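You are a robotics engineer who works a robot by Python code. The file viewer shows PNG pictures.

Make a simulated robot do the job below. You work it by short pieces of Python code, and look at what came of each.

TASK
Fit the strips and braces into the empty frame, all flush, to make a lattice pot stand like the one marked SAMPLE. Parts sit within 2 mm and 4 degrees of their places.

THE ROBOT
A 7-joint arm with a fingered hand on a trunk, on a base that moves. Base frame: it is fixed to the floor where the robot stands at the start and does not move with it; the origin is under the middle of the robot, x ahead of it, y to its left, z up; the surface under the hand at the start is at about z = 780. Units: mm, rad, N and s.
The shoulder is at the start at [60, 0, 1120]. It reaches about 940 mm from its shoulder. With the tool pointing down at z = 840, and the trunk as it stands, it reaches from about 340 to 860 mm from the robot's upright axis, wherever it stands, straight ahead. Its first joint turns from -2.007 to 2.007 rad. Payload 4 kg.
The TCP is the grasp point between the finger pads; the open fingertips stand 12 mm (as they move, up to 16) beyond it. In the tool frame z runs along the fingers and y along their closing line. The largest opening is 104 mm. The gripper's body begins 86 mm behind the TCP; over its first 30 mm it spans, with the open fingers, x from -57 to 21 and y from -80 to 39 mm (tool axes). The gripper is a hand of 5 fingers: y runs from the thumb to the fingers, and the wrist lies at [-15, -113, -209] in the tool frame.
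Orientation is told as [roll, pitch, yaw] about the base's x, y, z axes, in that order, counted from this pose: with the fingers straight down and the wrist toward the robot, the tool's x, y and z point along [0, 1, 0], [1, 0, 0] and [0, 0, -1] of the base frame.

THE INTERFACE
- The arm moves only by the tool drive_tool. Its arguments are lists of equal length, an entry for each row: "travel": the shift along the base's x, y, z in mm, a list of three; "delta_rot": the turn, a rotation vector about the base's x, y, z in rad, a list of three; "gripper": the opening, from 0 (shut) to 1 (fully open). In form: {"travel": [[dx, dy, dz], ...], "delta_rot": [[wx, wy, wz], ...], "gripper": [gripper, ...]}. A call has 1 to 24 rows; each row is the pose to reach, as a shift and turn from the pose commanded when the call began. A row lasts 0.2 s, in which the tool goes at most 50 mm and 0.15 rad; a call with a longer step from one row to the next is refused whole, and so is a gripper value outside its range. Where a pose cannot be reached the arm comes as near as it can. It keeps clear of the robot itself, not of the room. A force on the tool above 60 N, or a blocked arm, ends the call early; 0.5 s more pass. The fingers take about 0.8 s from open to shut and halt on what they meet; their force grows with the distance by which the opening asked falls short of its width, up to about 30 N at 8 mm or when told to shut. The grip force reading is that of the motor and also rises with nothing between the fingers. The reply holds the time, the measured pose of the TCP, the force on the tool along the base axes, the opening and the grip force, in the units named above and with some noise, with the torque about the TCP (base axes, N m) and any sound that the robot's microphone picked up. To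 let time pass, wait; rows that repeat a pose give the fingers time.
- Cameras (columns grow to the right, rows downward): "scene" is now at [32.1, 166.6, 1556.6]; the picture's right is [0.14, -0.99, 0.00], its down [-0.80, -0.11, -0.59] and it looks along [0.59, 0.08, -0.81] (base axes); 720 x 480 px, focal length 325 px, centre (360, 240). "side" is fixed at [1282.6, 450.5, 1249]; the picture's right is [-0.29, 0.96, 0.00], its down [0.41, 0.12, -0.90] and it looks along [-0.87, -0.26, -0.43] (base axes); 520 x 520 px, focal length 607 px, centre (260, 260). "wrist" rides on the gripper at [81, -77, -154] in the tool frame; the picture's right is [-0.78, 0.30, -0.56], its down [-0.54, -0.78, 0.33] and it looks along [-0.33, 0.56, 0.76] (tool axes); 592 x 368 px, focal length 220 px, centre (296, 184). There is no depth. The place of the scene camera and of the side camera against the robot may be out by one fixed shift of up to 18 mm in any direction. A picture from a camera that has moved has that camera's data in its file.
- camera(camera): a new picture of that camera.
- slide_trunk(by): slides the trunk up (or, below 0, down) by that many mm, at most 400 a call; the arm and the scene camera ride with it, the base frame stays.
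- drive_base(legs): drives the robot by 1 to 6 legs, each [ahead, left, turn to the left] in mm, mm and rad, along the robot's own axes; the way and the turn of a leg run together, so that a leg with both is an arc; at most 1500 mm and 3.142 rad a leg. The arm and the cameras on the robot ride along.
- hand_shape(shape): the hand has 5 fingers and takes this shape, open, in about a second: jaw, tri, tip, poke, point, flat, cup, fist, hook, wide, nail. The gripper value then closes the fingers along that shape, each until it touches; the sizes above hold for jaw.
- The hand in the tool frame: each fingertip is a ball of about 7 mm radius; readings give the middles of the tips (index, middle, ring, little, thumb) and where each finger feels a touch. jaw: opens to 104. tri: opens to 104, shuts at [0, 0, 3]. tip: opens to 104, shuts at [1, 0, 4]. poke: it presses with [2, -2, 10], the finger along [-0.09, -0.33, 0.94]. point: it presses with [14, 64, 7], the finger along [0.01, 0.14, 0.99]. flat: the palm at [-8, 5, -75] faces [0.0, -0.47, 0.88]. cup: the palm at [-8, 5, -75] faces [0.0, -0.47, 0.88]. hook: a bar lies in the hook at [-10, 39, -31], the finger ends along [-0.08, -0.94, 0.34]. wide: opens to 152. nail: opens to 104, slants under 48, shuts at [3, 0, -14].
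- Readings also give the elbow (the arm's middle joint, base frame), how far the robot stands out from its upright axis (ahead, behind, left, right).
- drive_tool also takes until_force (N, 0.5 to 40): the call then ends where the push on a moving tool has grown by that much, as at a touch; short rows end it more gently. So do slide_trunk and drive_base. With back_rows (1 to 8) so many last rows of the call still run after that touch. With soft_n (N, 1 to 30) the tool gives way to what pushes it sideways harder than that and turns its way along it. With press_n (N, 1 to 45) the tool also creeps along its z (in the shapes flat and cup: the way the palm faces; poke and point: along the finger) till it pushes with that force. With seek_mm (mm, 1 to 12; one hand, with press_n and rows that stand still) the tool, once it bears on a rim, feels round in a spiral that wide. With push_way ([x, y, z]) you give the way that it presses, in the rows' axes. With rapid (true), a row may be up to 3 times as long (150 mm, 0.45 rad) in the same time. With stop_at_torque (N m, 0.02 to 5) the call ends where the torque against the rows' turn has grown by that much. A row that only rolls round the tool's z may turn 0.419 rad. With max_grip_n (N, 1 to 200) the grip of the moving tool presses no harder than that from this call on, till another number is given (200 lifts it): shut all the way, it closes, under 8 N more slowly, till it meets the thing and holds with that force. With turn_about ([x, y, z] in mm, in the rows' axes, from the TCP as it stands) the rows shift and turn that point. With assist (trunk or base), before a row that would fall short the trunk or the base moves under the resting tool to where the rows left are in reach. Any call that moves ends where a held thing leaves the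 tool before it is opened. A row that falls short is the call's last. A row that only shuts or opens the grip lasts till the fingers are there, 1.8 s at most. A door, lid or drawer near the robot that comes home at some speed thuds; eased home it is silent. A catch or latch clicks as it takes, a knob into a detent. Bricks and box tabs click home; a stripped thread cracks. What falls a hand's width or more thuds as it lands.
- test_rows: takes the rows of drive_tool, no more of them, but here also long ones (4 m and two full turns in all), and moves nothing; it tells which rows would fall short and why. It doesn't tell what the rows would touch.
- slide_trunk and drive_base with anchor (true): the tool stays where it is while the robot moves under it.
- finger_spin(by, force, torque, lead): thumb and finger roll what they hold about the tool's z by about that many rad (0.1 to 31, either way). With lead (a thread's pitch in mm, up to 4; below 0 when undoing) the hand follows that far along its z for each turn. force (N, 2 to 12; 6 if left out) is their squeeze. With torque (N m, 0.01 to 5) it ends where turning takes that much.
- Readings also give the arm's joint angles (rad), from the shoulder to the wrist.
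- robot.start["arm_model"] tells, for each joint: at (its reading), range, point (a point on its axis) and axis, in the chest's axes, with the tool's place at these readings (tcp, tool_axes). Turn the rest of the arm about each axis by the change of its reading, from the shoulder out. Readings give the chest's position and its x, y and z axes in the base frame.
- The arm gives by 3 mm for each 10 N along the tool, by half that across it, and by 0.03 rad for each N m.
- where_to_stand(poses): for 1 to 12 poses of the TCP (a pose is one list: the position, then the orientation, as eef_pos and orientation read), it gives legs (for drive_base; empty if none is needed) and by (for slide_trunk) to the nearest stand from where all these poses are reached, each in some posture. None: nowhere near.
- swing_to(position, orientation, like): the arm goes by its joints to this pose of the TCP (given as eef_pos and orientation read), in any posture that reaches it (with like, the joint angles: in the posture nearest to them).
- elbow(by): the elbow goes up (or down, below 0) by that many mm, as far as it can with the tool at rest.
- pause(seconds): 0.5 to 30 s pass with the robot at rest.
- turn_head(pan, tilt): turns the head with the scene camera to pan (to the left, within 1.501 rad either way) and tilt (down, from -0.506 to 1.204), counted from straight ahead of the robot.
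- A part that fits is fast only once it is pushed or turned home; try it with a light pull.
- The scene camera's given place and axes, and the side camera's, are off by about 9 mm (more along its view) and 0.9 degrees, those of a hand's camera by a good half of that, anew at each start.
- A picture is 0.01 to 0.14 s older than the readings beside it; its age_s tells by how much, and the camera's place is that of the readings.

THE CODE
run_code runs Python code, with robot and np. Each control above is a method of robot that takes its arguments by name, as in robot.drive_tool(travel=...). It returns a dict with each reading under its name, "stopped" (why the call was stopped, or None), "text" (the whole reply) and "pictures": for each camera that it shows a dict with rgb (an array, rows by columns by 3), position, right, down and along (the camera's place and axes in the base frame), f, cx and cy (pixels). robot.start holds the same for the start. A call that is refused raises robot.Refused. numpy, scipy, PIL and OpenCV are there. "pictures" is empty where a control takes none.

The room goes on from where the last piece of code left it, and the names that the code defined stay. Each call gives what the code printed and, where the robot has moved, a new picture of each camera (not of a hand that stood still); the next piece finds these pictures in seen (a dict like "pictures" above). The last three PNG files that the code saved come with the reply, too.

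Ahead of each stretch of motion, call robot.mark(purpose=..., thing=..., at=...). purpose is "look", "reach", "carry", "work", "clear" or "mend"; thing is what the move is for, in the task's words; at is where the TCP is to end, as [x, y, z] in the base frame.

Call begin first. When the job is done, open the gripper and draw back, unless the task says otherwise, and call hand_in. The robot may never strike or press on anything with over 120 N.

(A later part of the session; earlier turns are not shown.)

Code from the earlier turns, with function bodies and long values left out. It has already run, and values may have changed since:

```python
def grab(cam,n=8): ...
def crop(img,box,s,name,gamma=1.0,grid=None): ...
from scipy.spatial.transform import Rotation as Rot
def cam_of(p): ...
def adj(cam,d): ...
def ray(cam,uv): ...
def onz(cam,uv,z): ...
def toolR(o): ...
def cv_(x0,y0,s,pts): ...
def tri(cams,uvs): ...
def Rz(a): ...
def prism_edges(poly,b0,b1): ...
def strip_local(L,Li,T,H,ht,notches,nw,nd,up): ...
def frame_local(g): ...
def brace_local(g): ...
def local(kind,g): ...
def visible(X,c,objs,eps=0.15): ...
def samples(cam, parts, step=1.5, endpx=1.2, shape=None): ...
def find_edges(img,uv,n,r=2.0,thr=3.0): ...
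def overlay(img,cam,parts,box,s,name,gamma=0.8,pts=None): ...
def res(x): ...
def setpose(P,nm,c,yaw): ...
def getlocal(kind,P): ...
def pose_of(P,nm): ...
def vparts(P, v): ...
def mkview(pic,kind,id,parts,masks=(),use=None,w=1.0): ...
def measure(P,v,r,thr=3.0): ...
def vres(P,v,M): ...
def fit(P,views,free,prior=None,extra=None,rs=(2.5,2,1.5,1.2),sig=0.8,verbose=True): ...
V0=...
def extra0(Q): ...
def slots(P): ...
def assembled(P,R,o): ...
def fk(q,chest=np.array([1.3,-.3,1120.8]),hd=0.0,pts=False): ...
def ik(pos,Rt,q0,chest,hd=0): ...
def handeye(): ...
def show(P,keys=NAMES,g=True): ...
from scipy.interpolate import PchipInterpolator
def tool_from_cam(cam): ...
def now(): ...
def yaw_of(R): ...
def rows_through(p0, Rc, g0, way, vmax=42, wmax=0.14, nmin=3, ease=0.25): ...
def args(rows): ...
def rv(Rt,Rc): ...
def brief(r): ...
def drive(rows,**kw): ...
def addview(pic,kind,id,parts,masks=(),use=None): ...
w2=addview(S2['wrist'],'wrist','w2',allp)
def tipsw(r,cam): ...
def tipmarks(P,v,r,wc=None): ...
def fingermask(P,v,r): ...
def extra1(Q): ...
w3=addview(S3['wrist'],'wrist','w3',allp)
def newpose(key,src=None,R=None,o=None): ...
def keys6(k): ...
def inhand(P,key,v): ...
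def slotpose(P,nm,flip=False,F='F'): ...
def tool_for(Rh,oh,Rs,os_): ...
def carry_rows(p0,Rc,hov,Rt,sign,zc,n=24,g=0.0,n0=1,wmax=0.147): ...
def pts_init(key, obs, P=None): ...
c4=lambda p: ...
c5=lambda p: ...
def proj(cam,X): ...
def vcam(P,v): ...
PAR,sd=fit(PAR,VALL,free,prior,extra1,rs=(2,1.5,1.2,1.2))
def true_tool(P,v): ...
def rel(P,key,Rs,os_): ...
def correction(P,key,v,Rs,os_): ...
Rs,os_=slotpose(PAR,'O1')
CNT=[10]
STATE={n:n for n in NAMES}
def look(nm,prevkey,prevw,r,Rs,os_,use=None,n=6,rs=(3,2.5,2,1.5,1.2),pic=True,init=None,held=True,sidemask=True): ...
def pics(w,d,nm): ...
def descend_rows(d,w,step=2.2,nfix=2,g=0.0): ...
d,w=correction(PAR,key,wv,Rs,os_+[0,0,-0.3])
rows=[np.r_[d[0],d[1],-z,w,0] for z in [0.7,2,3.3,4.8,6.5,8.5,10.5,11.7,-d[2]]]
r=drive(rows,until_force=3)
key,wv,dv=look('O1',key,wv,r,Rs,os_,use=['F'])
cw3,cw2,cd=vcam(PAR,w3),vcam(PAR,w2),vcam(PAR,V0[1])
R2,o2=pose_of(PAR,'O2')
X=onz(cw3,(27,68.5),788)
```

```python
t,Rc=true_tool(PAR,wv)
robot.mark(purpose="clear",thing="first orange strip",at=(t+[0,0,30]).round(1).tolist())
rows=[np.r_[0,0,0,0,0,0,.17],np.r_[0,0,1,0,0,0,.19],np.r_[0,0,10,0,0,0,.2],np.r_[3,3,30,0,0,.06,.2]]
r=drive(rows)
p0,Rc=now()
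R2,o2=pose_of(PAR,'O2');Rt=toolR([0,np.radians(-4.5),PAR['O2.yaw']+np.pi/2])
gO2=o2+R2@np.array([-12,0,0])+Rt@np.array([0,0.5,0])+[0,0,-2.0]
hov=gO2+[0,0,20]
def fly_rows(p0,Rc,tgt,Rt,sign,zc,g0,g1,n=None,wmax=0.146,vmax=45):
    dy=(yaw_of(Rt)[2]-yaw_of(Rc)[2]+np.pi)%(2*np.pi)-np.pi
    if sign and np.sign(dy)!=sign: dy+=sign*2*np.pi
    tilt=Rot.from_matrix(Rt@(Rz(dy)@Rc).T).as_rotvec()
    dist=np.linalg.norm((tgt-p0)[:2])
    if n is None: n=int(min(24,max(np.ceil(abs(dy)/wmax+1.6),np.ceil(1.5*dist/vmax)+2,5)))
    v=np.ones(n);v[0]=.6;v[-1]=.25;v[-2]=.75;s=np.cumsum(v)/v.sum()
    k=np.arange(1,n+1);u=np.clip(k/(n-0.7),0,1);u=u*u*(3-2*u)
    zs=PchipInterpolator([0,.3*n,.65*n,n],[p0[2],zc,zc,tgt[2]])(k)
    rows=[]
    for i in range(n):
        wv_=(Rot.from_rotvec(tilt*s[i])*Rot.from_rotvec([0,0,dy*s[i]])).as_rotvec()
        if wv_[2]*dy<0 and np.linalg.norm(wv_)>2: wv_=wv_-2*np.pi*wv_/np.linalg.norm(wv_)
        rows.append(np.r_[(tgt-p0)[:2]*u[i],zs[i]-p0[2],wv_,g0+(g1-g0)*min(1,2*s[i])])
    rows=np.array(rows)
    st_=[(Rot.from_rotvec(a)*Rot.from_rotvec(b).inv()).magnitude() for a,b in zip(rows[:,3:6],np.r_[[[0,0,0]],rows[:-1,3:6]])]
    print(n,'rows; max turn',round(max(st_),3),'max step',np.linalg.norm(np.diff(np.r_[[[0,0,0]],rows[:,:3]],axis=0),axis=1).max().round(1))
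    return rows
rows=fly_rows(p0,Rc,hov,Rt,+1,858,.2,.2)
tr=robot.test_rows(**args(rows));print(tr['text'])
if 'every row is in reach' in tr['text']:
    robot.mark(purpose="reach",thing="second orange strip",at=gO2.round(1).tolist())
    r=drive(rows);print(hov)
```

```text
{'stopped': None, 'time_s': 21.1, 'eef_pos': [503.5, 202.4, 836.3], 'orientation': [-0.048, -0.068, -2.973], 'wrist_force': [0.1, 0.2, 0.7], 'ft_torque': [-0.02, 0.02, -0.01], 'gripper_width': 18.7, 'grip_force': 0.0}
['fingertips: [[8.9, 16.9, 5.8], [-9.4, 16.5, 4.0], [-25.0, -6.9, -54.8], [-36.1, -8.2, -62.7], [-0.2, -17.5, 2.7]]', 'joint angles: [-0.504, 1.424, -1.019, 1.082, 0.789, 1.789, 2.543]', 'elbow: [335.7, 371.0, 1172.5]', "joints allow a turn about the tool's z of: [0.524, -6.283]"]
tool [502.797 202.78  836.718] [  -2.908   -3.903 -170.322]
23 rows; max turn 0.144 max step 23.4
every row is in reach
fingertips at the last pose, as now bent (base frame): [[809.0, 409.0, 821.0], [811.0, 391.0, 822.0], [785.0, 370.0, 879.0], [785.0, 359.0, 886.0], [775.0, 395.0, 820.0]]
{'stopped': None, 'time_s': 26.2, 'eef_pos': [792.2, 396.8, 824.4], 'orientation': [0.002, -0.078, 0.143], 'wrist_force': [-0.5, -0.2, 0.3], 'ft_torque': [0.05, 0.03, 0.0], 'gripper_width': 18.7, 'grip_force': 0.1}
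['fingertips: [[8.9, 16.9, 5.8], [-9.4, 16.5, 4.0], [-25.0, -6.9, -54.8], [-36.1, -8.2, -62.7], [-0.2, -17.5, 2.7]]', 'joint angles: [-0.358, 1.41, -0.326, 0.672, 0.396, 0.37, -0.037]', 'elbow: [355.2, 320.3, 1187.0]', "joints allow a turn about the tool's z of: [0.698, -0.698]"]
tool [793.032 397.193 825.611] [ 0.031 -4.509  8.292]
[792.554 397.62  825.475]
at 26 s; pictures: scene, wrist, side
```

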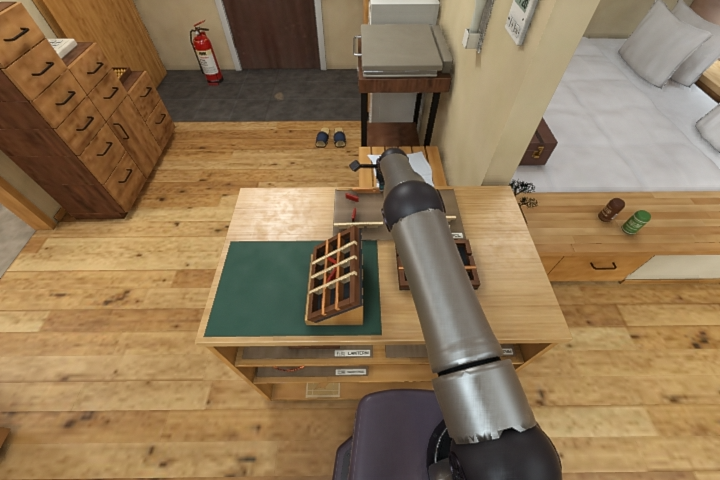

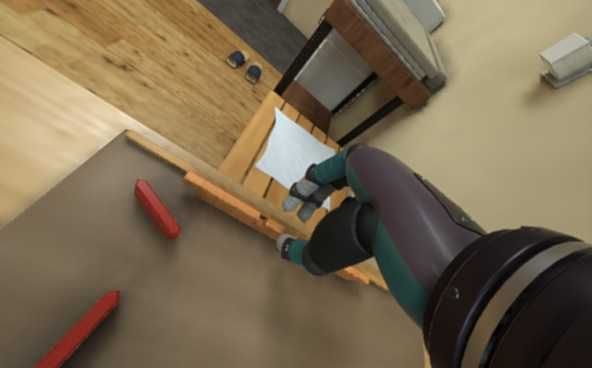

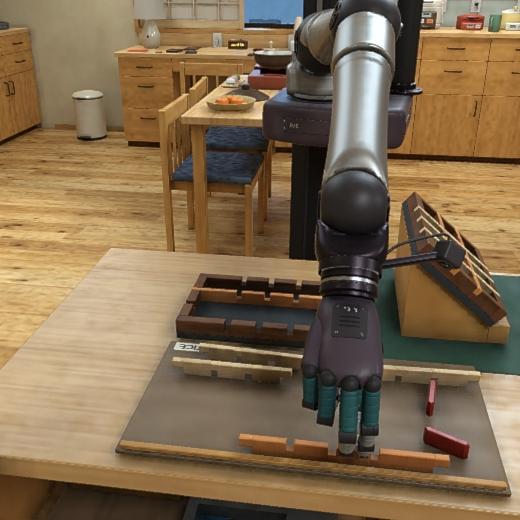

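```python
def locate(r,use=None,n=4,pic=False):
    CNT[0]+=1;i=CNT[0]
    w=addview(grab('wrist',n),'wrist',f'w{i}',STATE,use=use);w['masks']=fingermask(PAR,w,r);w['r']=r
    pr={f'w{i}.{j}':(0,1.0 if j<3 else .003) for j in range(6)}
    P,sd=fit(PAR,[w],list(pr),pr,rs=(3.5,2.5,2,1.5,1.2));PAR.update(P)
    t,R=true_tool(PAR,w);print('viewcorr',np.array([PAR[k] for k in pr]),'true tool',t,np.degrees(yaw_of(R)))
    if pic: overlay(w['img'],vcam(PAR,w),vparts(PAR,w),(0,60,440,368),3.3,'a.png',pts=tipmarks(PAR,w,r))
    return w,t,R
wv,t,Rc=locate(r,pic=True)
d=gO2-t;w=rv(Rt,Rc);print(d,np.degrees(w))
if np.linalg.norm(d[:2])<4:
    rows=[np.r_[d*[1,1,.35],w,.2],np.r_[d*[1,1,.75],w,.18],np.r_[d,w,.16],np.r_[d,w,.16],np.r_[d,w,0]]
    r=drive(rows,max_grip_n=15)
    R2,o2=pose_of(PAR,'O2')
    key,wv,dv=look('O2','O2',wv,r,R2,o2,use=['B1','B2'],held=False,rs=(6,5,4,3,2,1.5,1.2))
```

```text
n 546 mad 0.158 prior chi2 1.3
viewcorr [-0.307  0.106  0.714 -0.002  0.001  0.001] true tool [793.061 396.853 824.856] [-0.001 -4.464  8.163]
[ -0.507   0.767 -19.381] [ 0.006 -0.036 -0.162]
{'stopped': None, 'time_s': 28.6, 'eef_pos': [792.7, 398.5, 805.1], 'orientation': [0.003, -0.078, 0.141], 'wrist_force': [0.3, 0.2, 0.3], 'ft_torque': [0.01, 0.02, -0.04], 'gripper_width': 2.3, 'grip_force': 15.1}
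['mean force: [0.06, 0.09, 0.43]', 'fingertips: [[8.8, 7.3, 3.9], [-8.5, 7.5, 4.6], [-25.3, -6.9, -62.2], [-36.3, -8.1, -67.3], [-0.2, -9.6, 2.9]]', 'touch: [[7.6, 3.0, 4.8], [-9.8, 2.9, 4.0], -, -, [0.5, -5.4, 3.3]]', 'joint angles: [-0.356, 1.454, -0.328, 0.641, 0.394, 0.358, -0.024]', 'elbow: [360.6, 320.6, 1173.8]', "joints allow a turn about the tool's z of: [0.698, -0.698]"]
tool [792.427 399.35  805.592] [ 0.087 -4.483  8.188]
predicted O2h15 along,across,up [0. 0. 0.] roll,pitch,yaw deg [0. 0. 0.]
n 793 mad 0.191 prior chi2 1.9
measured O2h15 along,across,up [ 0.1   0.06 -0.32] roll,pitch,yaw deg [ 0.95 -1.2   1.54]
sd [0.245 0.185 0.231 0.107 0.454 0.115] viewcorr [-0.867  0.064  0.147 -0.003  0.004  0.003]
at 29 s; pictures: scene, wrist, side, a.png, c.png, b.png
```

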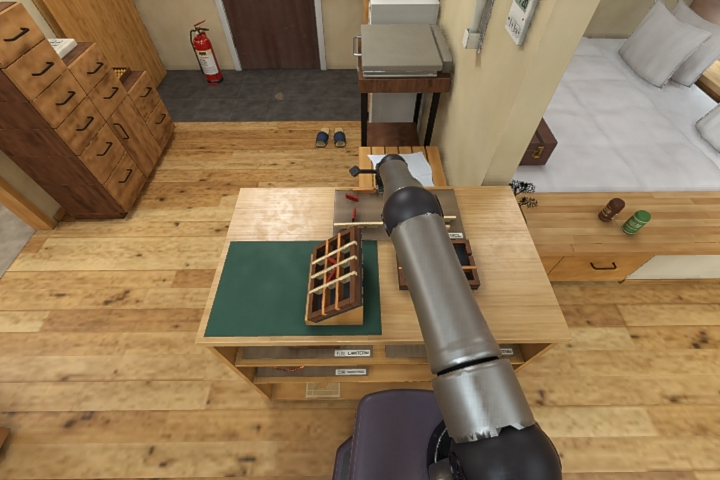

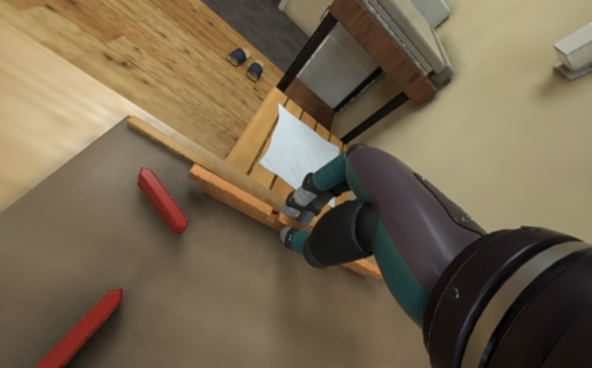

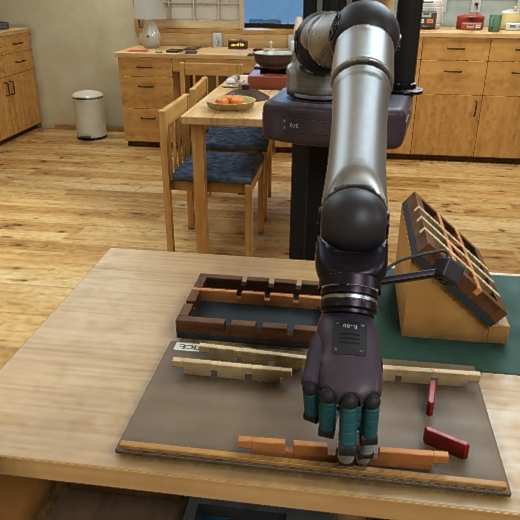

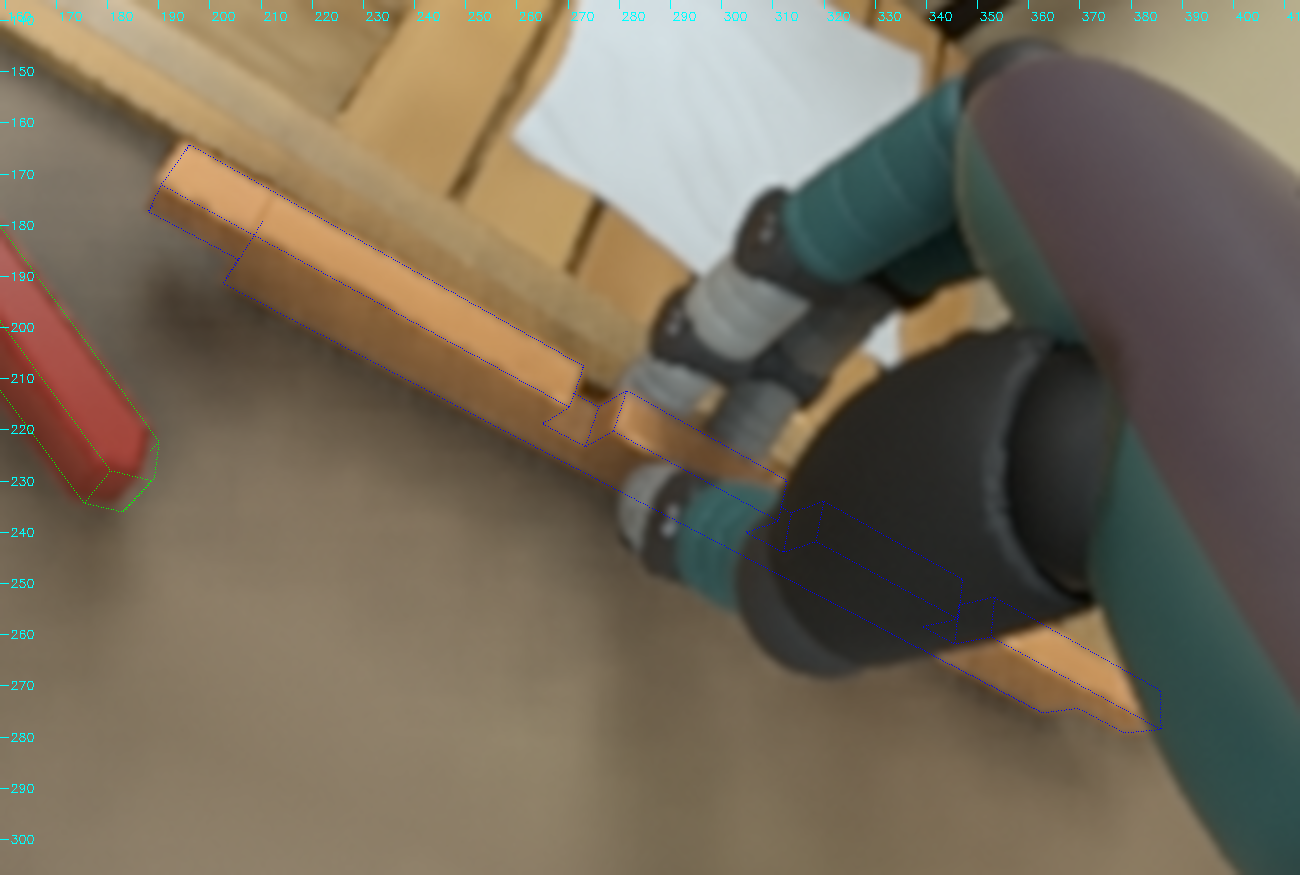

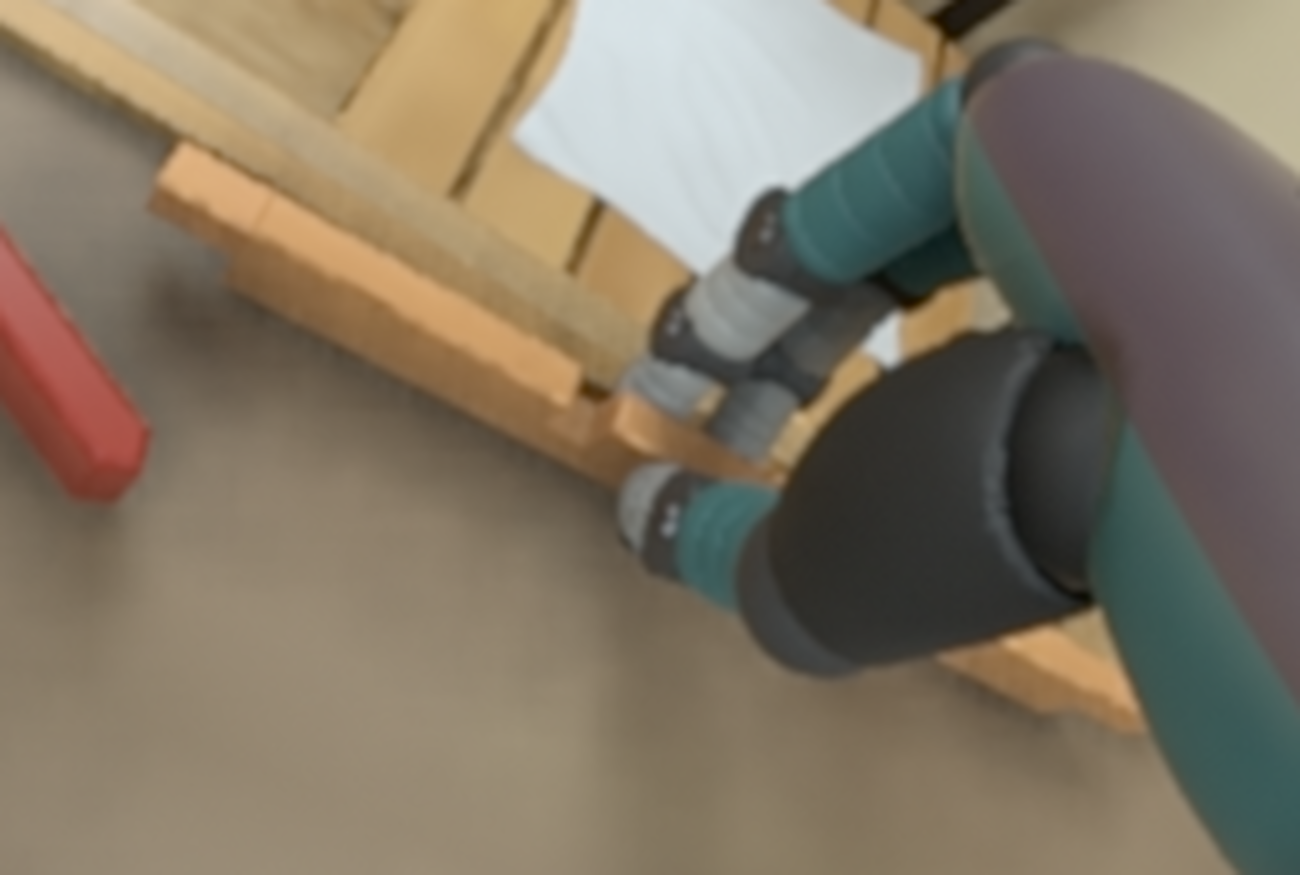

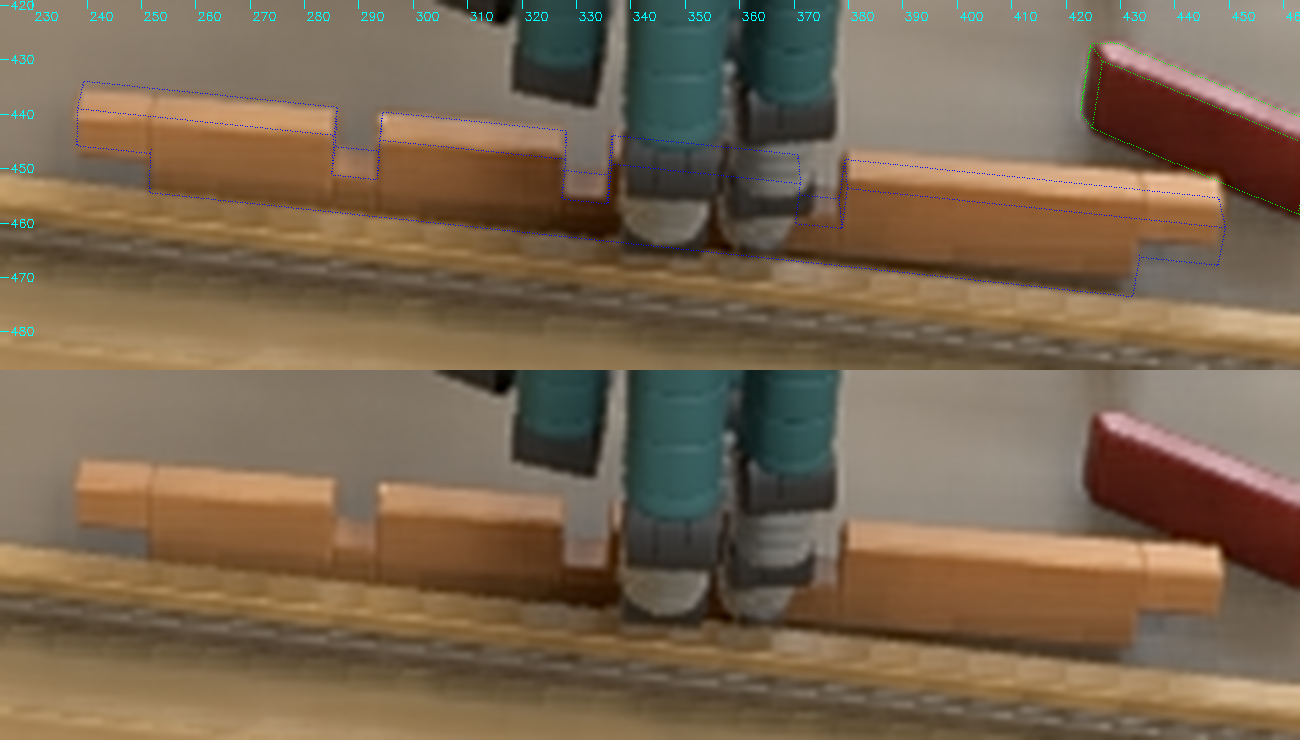

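```python
def score(P,views,nm):
    s=0
    for v in views:
        u=v['use'];v['use']=[nm];M=measure(P,v,1.2);v['use']=u
        if M:
            e=vres(P,v,M);w=np.concatenate([m['w'] for m in M]);s+=(w**2*np.exp(-0.5*(e/w/0.5)**2)).sum()
    return s
def multistart(key,nm,w,d,dy=(-6,-3,0,3,6),dp=(-3,0,3),dr=(0,),pivot=None):
    R,o=pose_of(PAR,key);base=dict(PAR);best=None
    u=w['use'];w['use']=[nm]
    for a in dy:
      for b in dp:
        for c in dr:
            Rn=R@Rot.from_euler('xyz',np.radians([c,b,a])).as_matrix();pv=np.array([0,0,-6.]) if pivot is None else pivot
            newpose(key,R=Rn,o=o+R@pv-Rn@pv)
            P,_=fit(PAR,[w,d],keys6(key),{k:(PAR[k],s) for k,s in zip(keys6(key),[3,3,3,.1,.1,.1])},rs=(2.5,1.8,1.3),verbose=False)
            s=score(P,[w,d],nm)
            if best is None or s>best[0]: best=(s,P)
    w['use']=u;PAR.update(best[1]);return best[0]
def refit(key,nm,w,d,Rs,os_,**kw):
    s=multistart(key,nm,w,d,**kw)
    pr={f"{w['id']}.{j}":(0,1.2 if j<3 else .005) for j in range(6)}
    P,sd=fit(PAR,[w,d],list(pr)+keys6(key),pr,rs=(1.4,1.2));PAR.update(P)
    print('score',round(s),end=' ');rel(PAR,key,Rs,os_);pics(w,d,nm)
def inhand(P,key,v):
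    t,R=true_tool(P,v);Ro,o=pose_of(P,key);return R.T@Ro,R.T@(o-t)
s=multistart(key,'O2',wv,dv);rel(PAR,key,R2,o2)
Rh2,oh2=inhand(PAR,key,wv);print(Rh2,oh2)
Rexp=Rot.from_matrix([np.array([[-0.999,0.03,-0.035],[0.03,0.996,0.085],[0.037,0.085,-0.996]]),Rh2]).mean(weights=[2,1]).as_matrix()
ohx=oh2+[0,0,1.0]
Rs,os_=slotpose(PAR,'O2');tS,RtS=tool_for(Rexp,ohx,Rs,os_);hov=tS+[0,0,26]
print(tS,np.degrees(yaw_of(RtS)))
p0,Rc=true_tool(PAR,wv)
def carry_rows(p0,Rc,hov,Rt,sign,zc,n=24,g=0.0,n0=1,v0=(.15,.6),v1=(.6,.2)):
    dy=(yaw_of(Rt)[2]-yaw_of(Rc)[2]+np.pi)%(2*np.pi)-np.pi
    if sign and np.sign(dy)!=sign: dy+=sign*2*np.pi
    tilt=Rot.from_matrix(Rt@(Rz(dy)@Rc).T).as_rotvec()
    v=np.ones(n);v[:n0]=0;v[n0:n0+2]=v0;v[-2:]=v1
    s=np.cumsum(v)/v.sum()
    k=np.arange(1,n+1);u=np.clip((k-n0-1)/(n-n0-2),0,1);u=u*u*(3-2*u)
    zs=PchipInterpolator([0,1,2,3,5,n-5 if n>12 else n-3,n-2,n],[p0[2],p0[2]+9,p0[2]+25,p0[2]+42,zc,zc,hov[2]+12,hov[2]])(k)
    rows=[]
    for i in range(n):
        wv_=(Rot.from_rotvec(tilt*s[i])*Rot.from_rotvec([0,0,dy*s[i]])).as_rotvec()
        if wv_[2]*dy<0 and np.linalg.norm(wv_)>2: wv_=wv_-2*np.pi*wv_/np.linalg.norm(wv_)
        rows.append(np.r_[(hov-p0)[:2]*u[i],zs[i]-p0[2],wv_,g])
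    rows=np.array(rows)
    st_=[(Rot.from_rotvec(a)*Rot.from_rotvec(b).inv()).magnitude() for a,b in zip(rows[:,3:6],np.r_[[[0,0,0]],rows[:-1,3:6]])]
    print('max turn',round(max(st_),4),'max step',np.linalg.norm(np.diff(rows[:,:3],axis=0),axis=1).max().round(1))
    return rows
rows=carry_rows(p0,Rc,hov,RtS,-1,862,v0=(.2,.8),v1=(.9,.45))
tr=robot.test_rows(**args(rows));print(tr['text'])
```

```text
O2h15 along,across,up [ 0.24 -0.51  0.59] roll,pitch,yaw deg [1.21 0.09 2.2 ]
[[-0.999  0.04  -0.003]
 [ 0.04   0.998  0.057]
 [ 0.005  0.057 -0.998]] [-13.774  -0.296  -2.891]
[542.424 204.594 807.349] [  -1.377   -4.369 -173.74 ]
max turn 0.1486 max step 22.6
every row is in reach
fingertips at the last pose, as now bent (base frame): [[537.0, 194.0, 830.0], [534.0, 211.0, 830.0], [552.0, 229.0, 895.0], [552.0, 240.0, 901.0], [553.0, 205.0, 830.0]]
at 29 s; pictures: scene, wrist, side
```

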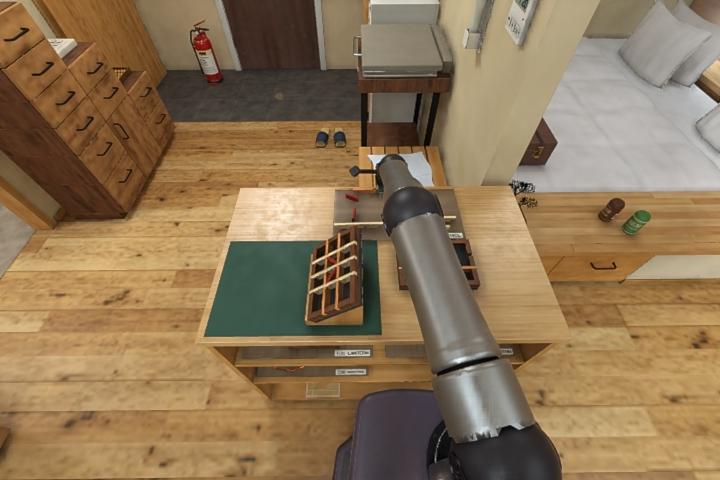

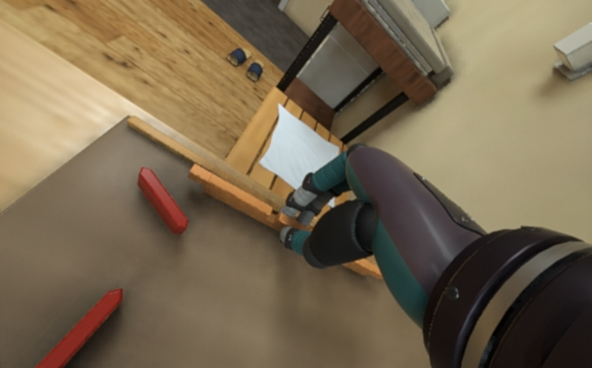

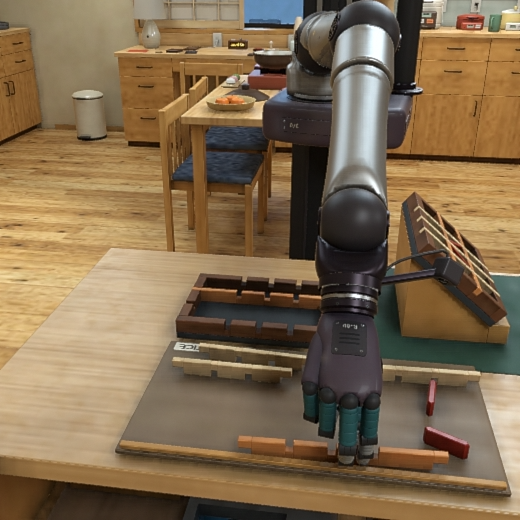

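```python
robot.mark(purpose="carry",thing="second orange strip",at=tS.round(1).tolist())
r=drive(rows)
key,wv,dv=look('O2',key,wv,r,Rs,os_,use=['F','O1'],pic=False)
refit(key,'O2',wv,dv,Rs,os_,dy=(-4,-2,0,2,4),dp=(-2,0,2))
print(inhand(PAR,key,wv))
```

```text
{'stopped': None, 'time_s': 34.0, 'eef_pos': [542.9, 203.0, 834.3], 'orientation': [-0.016, -0.081, -3.031], 'wrist_force': [0.3, 0.1, -0.8], 'ft_torque': [-0.03, -0.03, -0.01], 'gripper_width': 1.9, 'grip_force': 15.1}
['fingertips: [[8.8, 7.3, 3.9], [-8.5, 7.5, 4.6], [-25.0, -4.6, -66.4], [-37.0, -5.9, -70.4], [-0.2, -9.6, 2.9]]', 'touch: [[7.9, 2.1, 3.4], [-10.0, 3.8, 3.4], -, -, [0.1, -5.5, 2.9]]', 'joint angles: [-0.382, 1.494, -0.984, 0.81, 0.808, 1.887, 2.714]', 'elbow: [357.3, 328.3, 1156.2]', "joints allow a turn about the tool's z of: [0.349, -6.283]"]
tool [541.462 204.536 833.267] [  -1.149   -4.614 -173.682]
predicted O2h16 along,across,up [-0.16  0.76 27.34] roll,pitch,yaw deg [ 1.38 -0.69  0.51]
n 1730 mad 0.21 prior chi2 2.8
measured O2h16 along,across,up [-0.85  0.97 27.19] roll,pitch,yaw deg [ 0.34 -0.93  0.32]
sd [0.195 0.151 0.166 0.124 0.461 0.134] viewcorr [ 1.014  0.448 -0.681  0.004 -0.004  0.003]
n 1730 mad 0.21 prior chi2 2.8
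score 383 O2h16 along,across,up [-0.85  0.97 27.19] roll,pitch,yaw deg [ 0.33 -0.93  0.32]
(array([[-0.999,  0.037,  0.002],
       [ 0.037,  0.996,  0.076],
       [ 0.001,  0.076, -0.997]]), array([-13.066,  -0.116,  -2.755]))
at 34 s; pictures: scene, wrist, side, a.png, c.png, b.png
```

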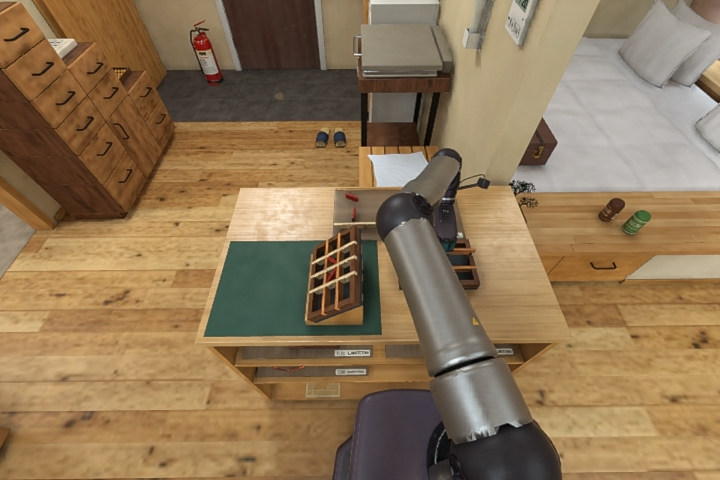

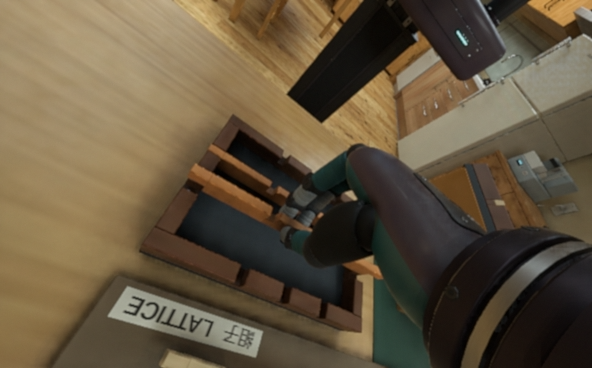

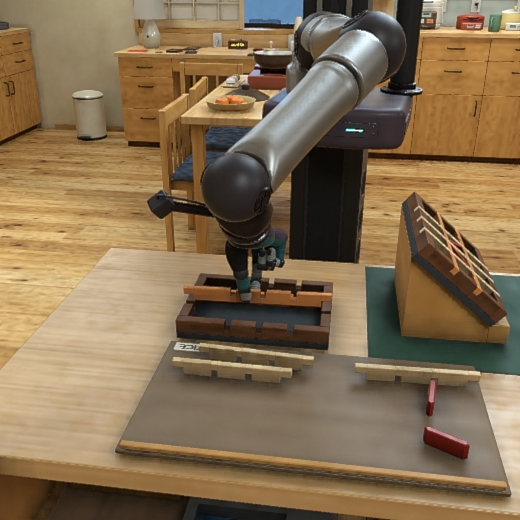

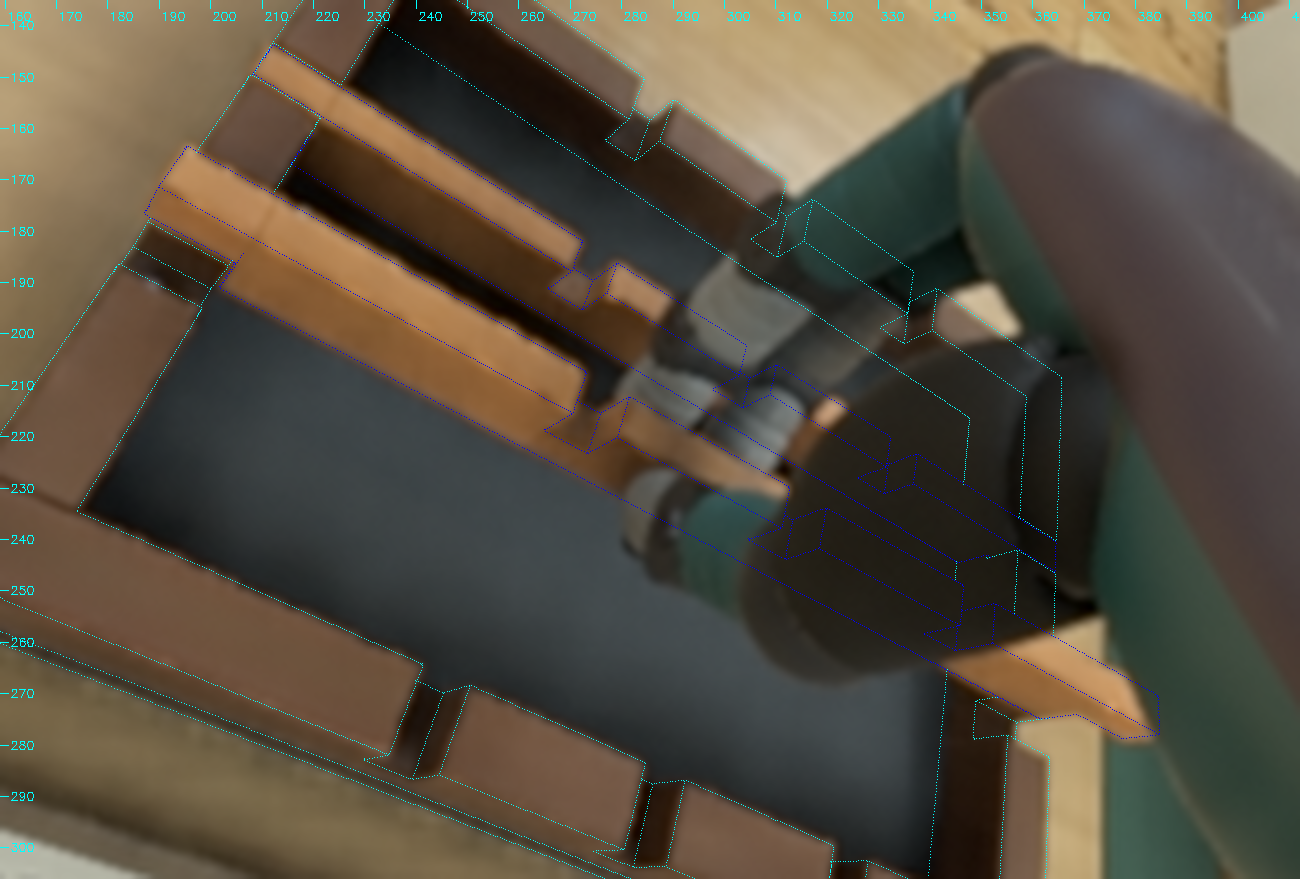

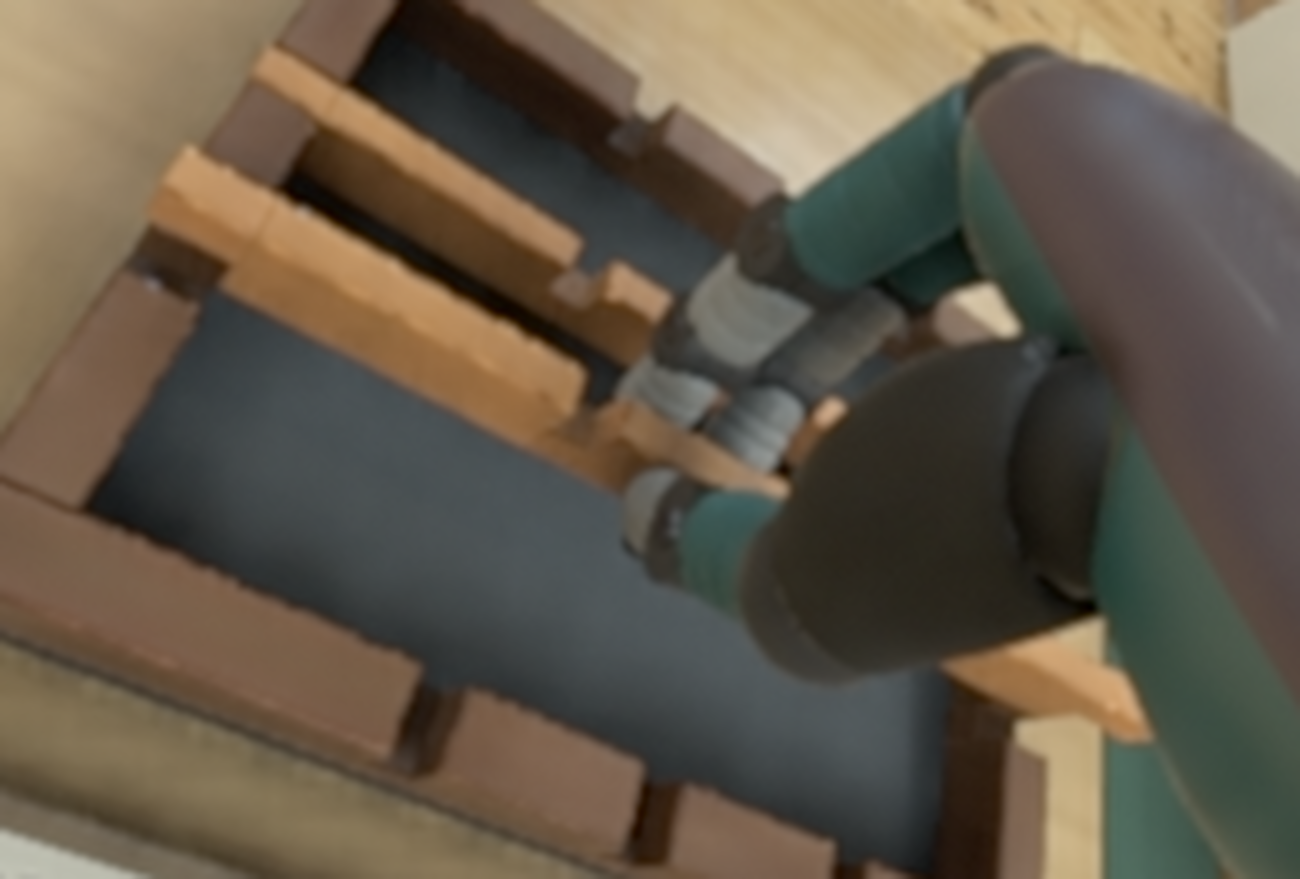

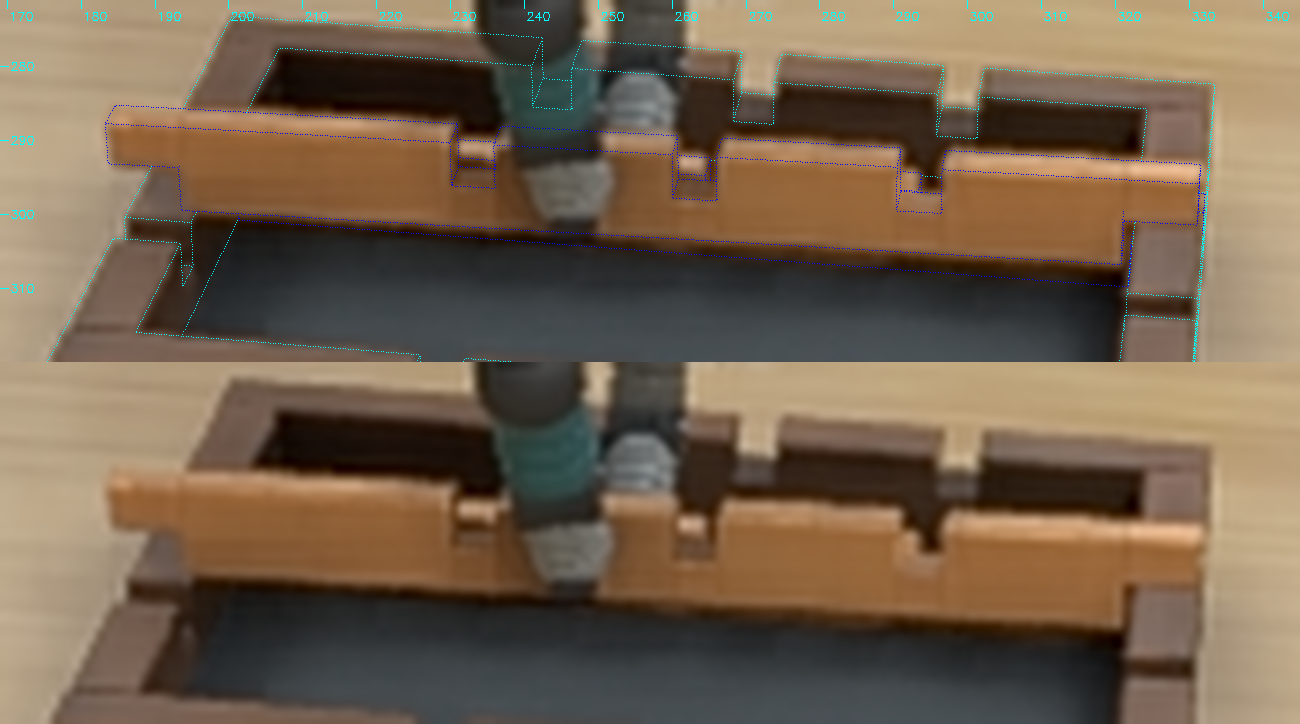

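```python
d,w=correction(PAR,key,wv,Rs,os_+[0,0,12.3]);print(d,np.degrees(w))
rows=[np.r_[d[0]*s,d[1]*s,-z,w*s,0] for z,s in [(2,.8),(4.5,1),(6.7,1),(8.7,1),(11,1),(13.3,1),(-d[2],1)]]
r=drive(rows,until_force=3)
key,wv,dv=look('O2',key,wv,r,Rs,os_,use=['F','O1'])
```

```text
[  0.792   0.933 -14.68 ] [-0.875 -0.463 -0.32 ]
{'stopped': None, 'time_s': 35.8, 'eef_pos': [542.8, 204.3, 820.2], 'orientation': [0.002, -0.072, -3.032], 'wrist_force': [0.2, 0.4, 0.7], 'ft_torque': [0.01, 0.0, 0.02], 'gripper_width': 2.3, 'grip_force': 14.5}
['fingertips: [[8.8, 7.3, 3.9], [-7.8, 8.2, 3.0], [-25.0, -4.6, -66.4], [-37.0, -5.9, -70.4], [-0.2, -9.6, 2.9]]', 'touch: [[8.1, 2.0, 4.7], [-9.0, 2.9, 3.5], -, -, [0.1, -4.9, 3.0]]', 'joint angles: [-0.389, 1.513, -0.991, 0.805, 0.822, 1.868, 2.731]', 'elbow: [354.5, 330.3, 1143.9]', "joints allow a turn about the tool's z of: [0.349, -6.283]"]
tool [544.036 205.226 820.29 ] [  -0.126   -4.093 -173.727]
predicted O2h17 along,across,up [ 0.06 -0.93 13.26] roll,pitch,yaw deg [-0.11  0.02  0.21]
n 1730 mad 0.181 prior chi2 1.6
measured O2h17 along,across,up [-0.16 -0.95 13.7 ] roll,pitch,yaw deg [ 0.44 -1.59  0.8 ]
sd [0.177 0.14  0.156 0.118 0.459 0.126] viewcorr [ 0.7    0.259  0.536  0.003 -0.002  0.004]
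at 36 s; pictures: scene, wrist, side, a.png, c.png, b.png
```

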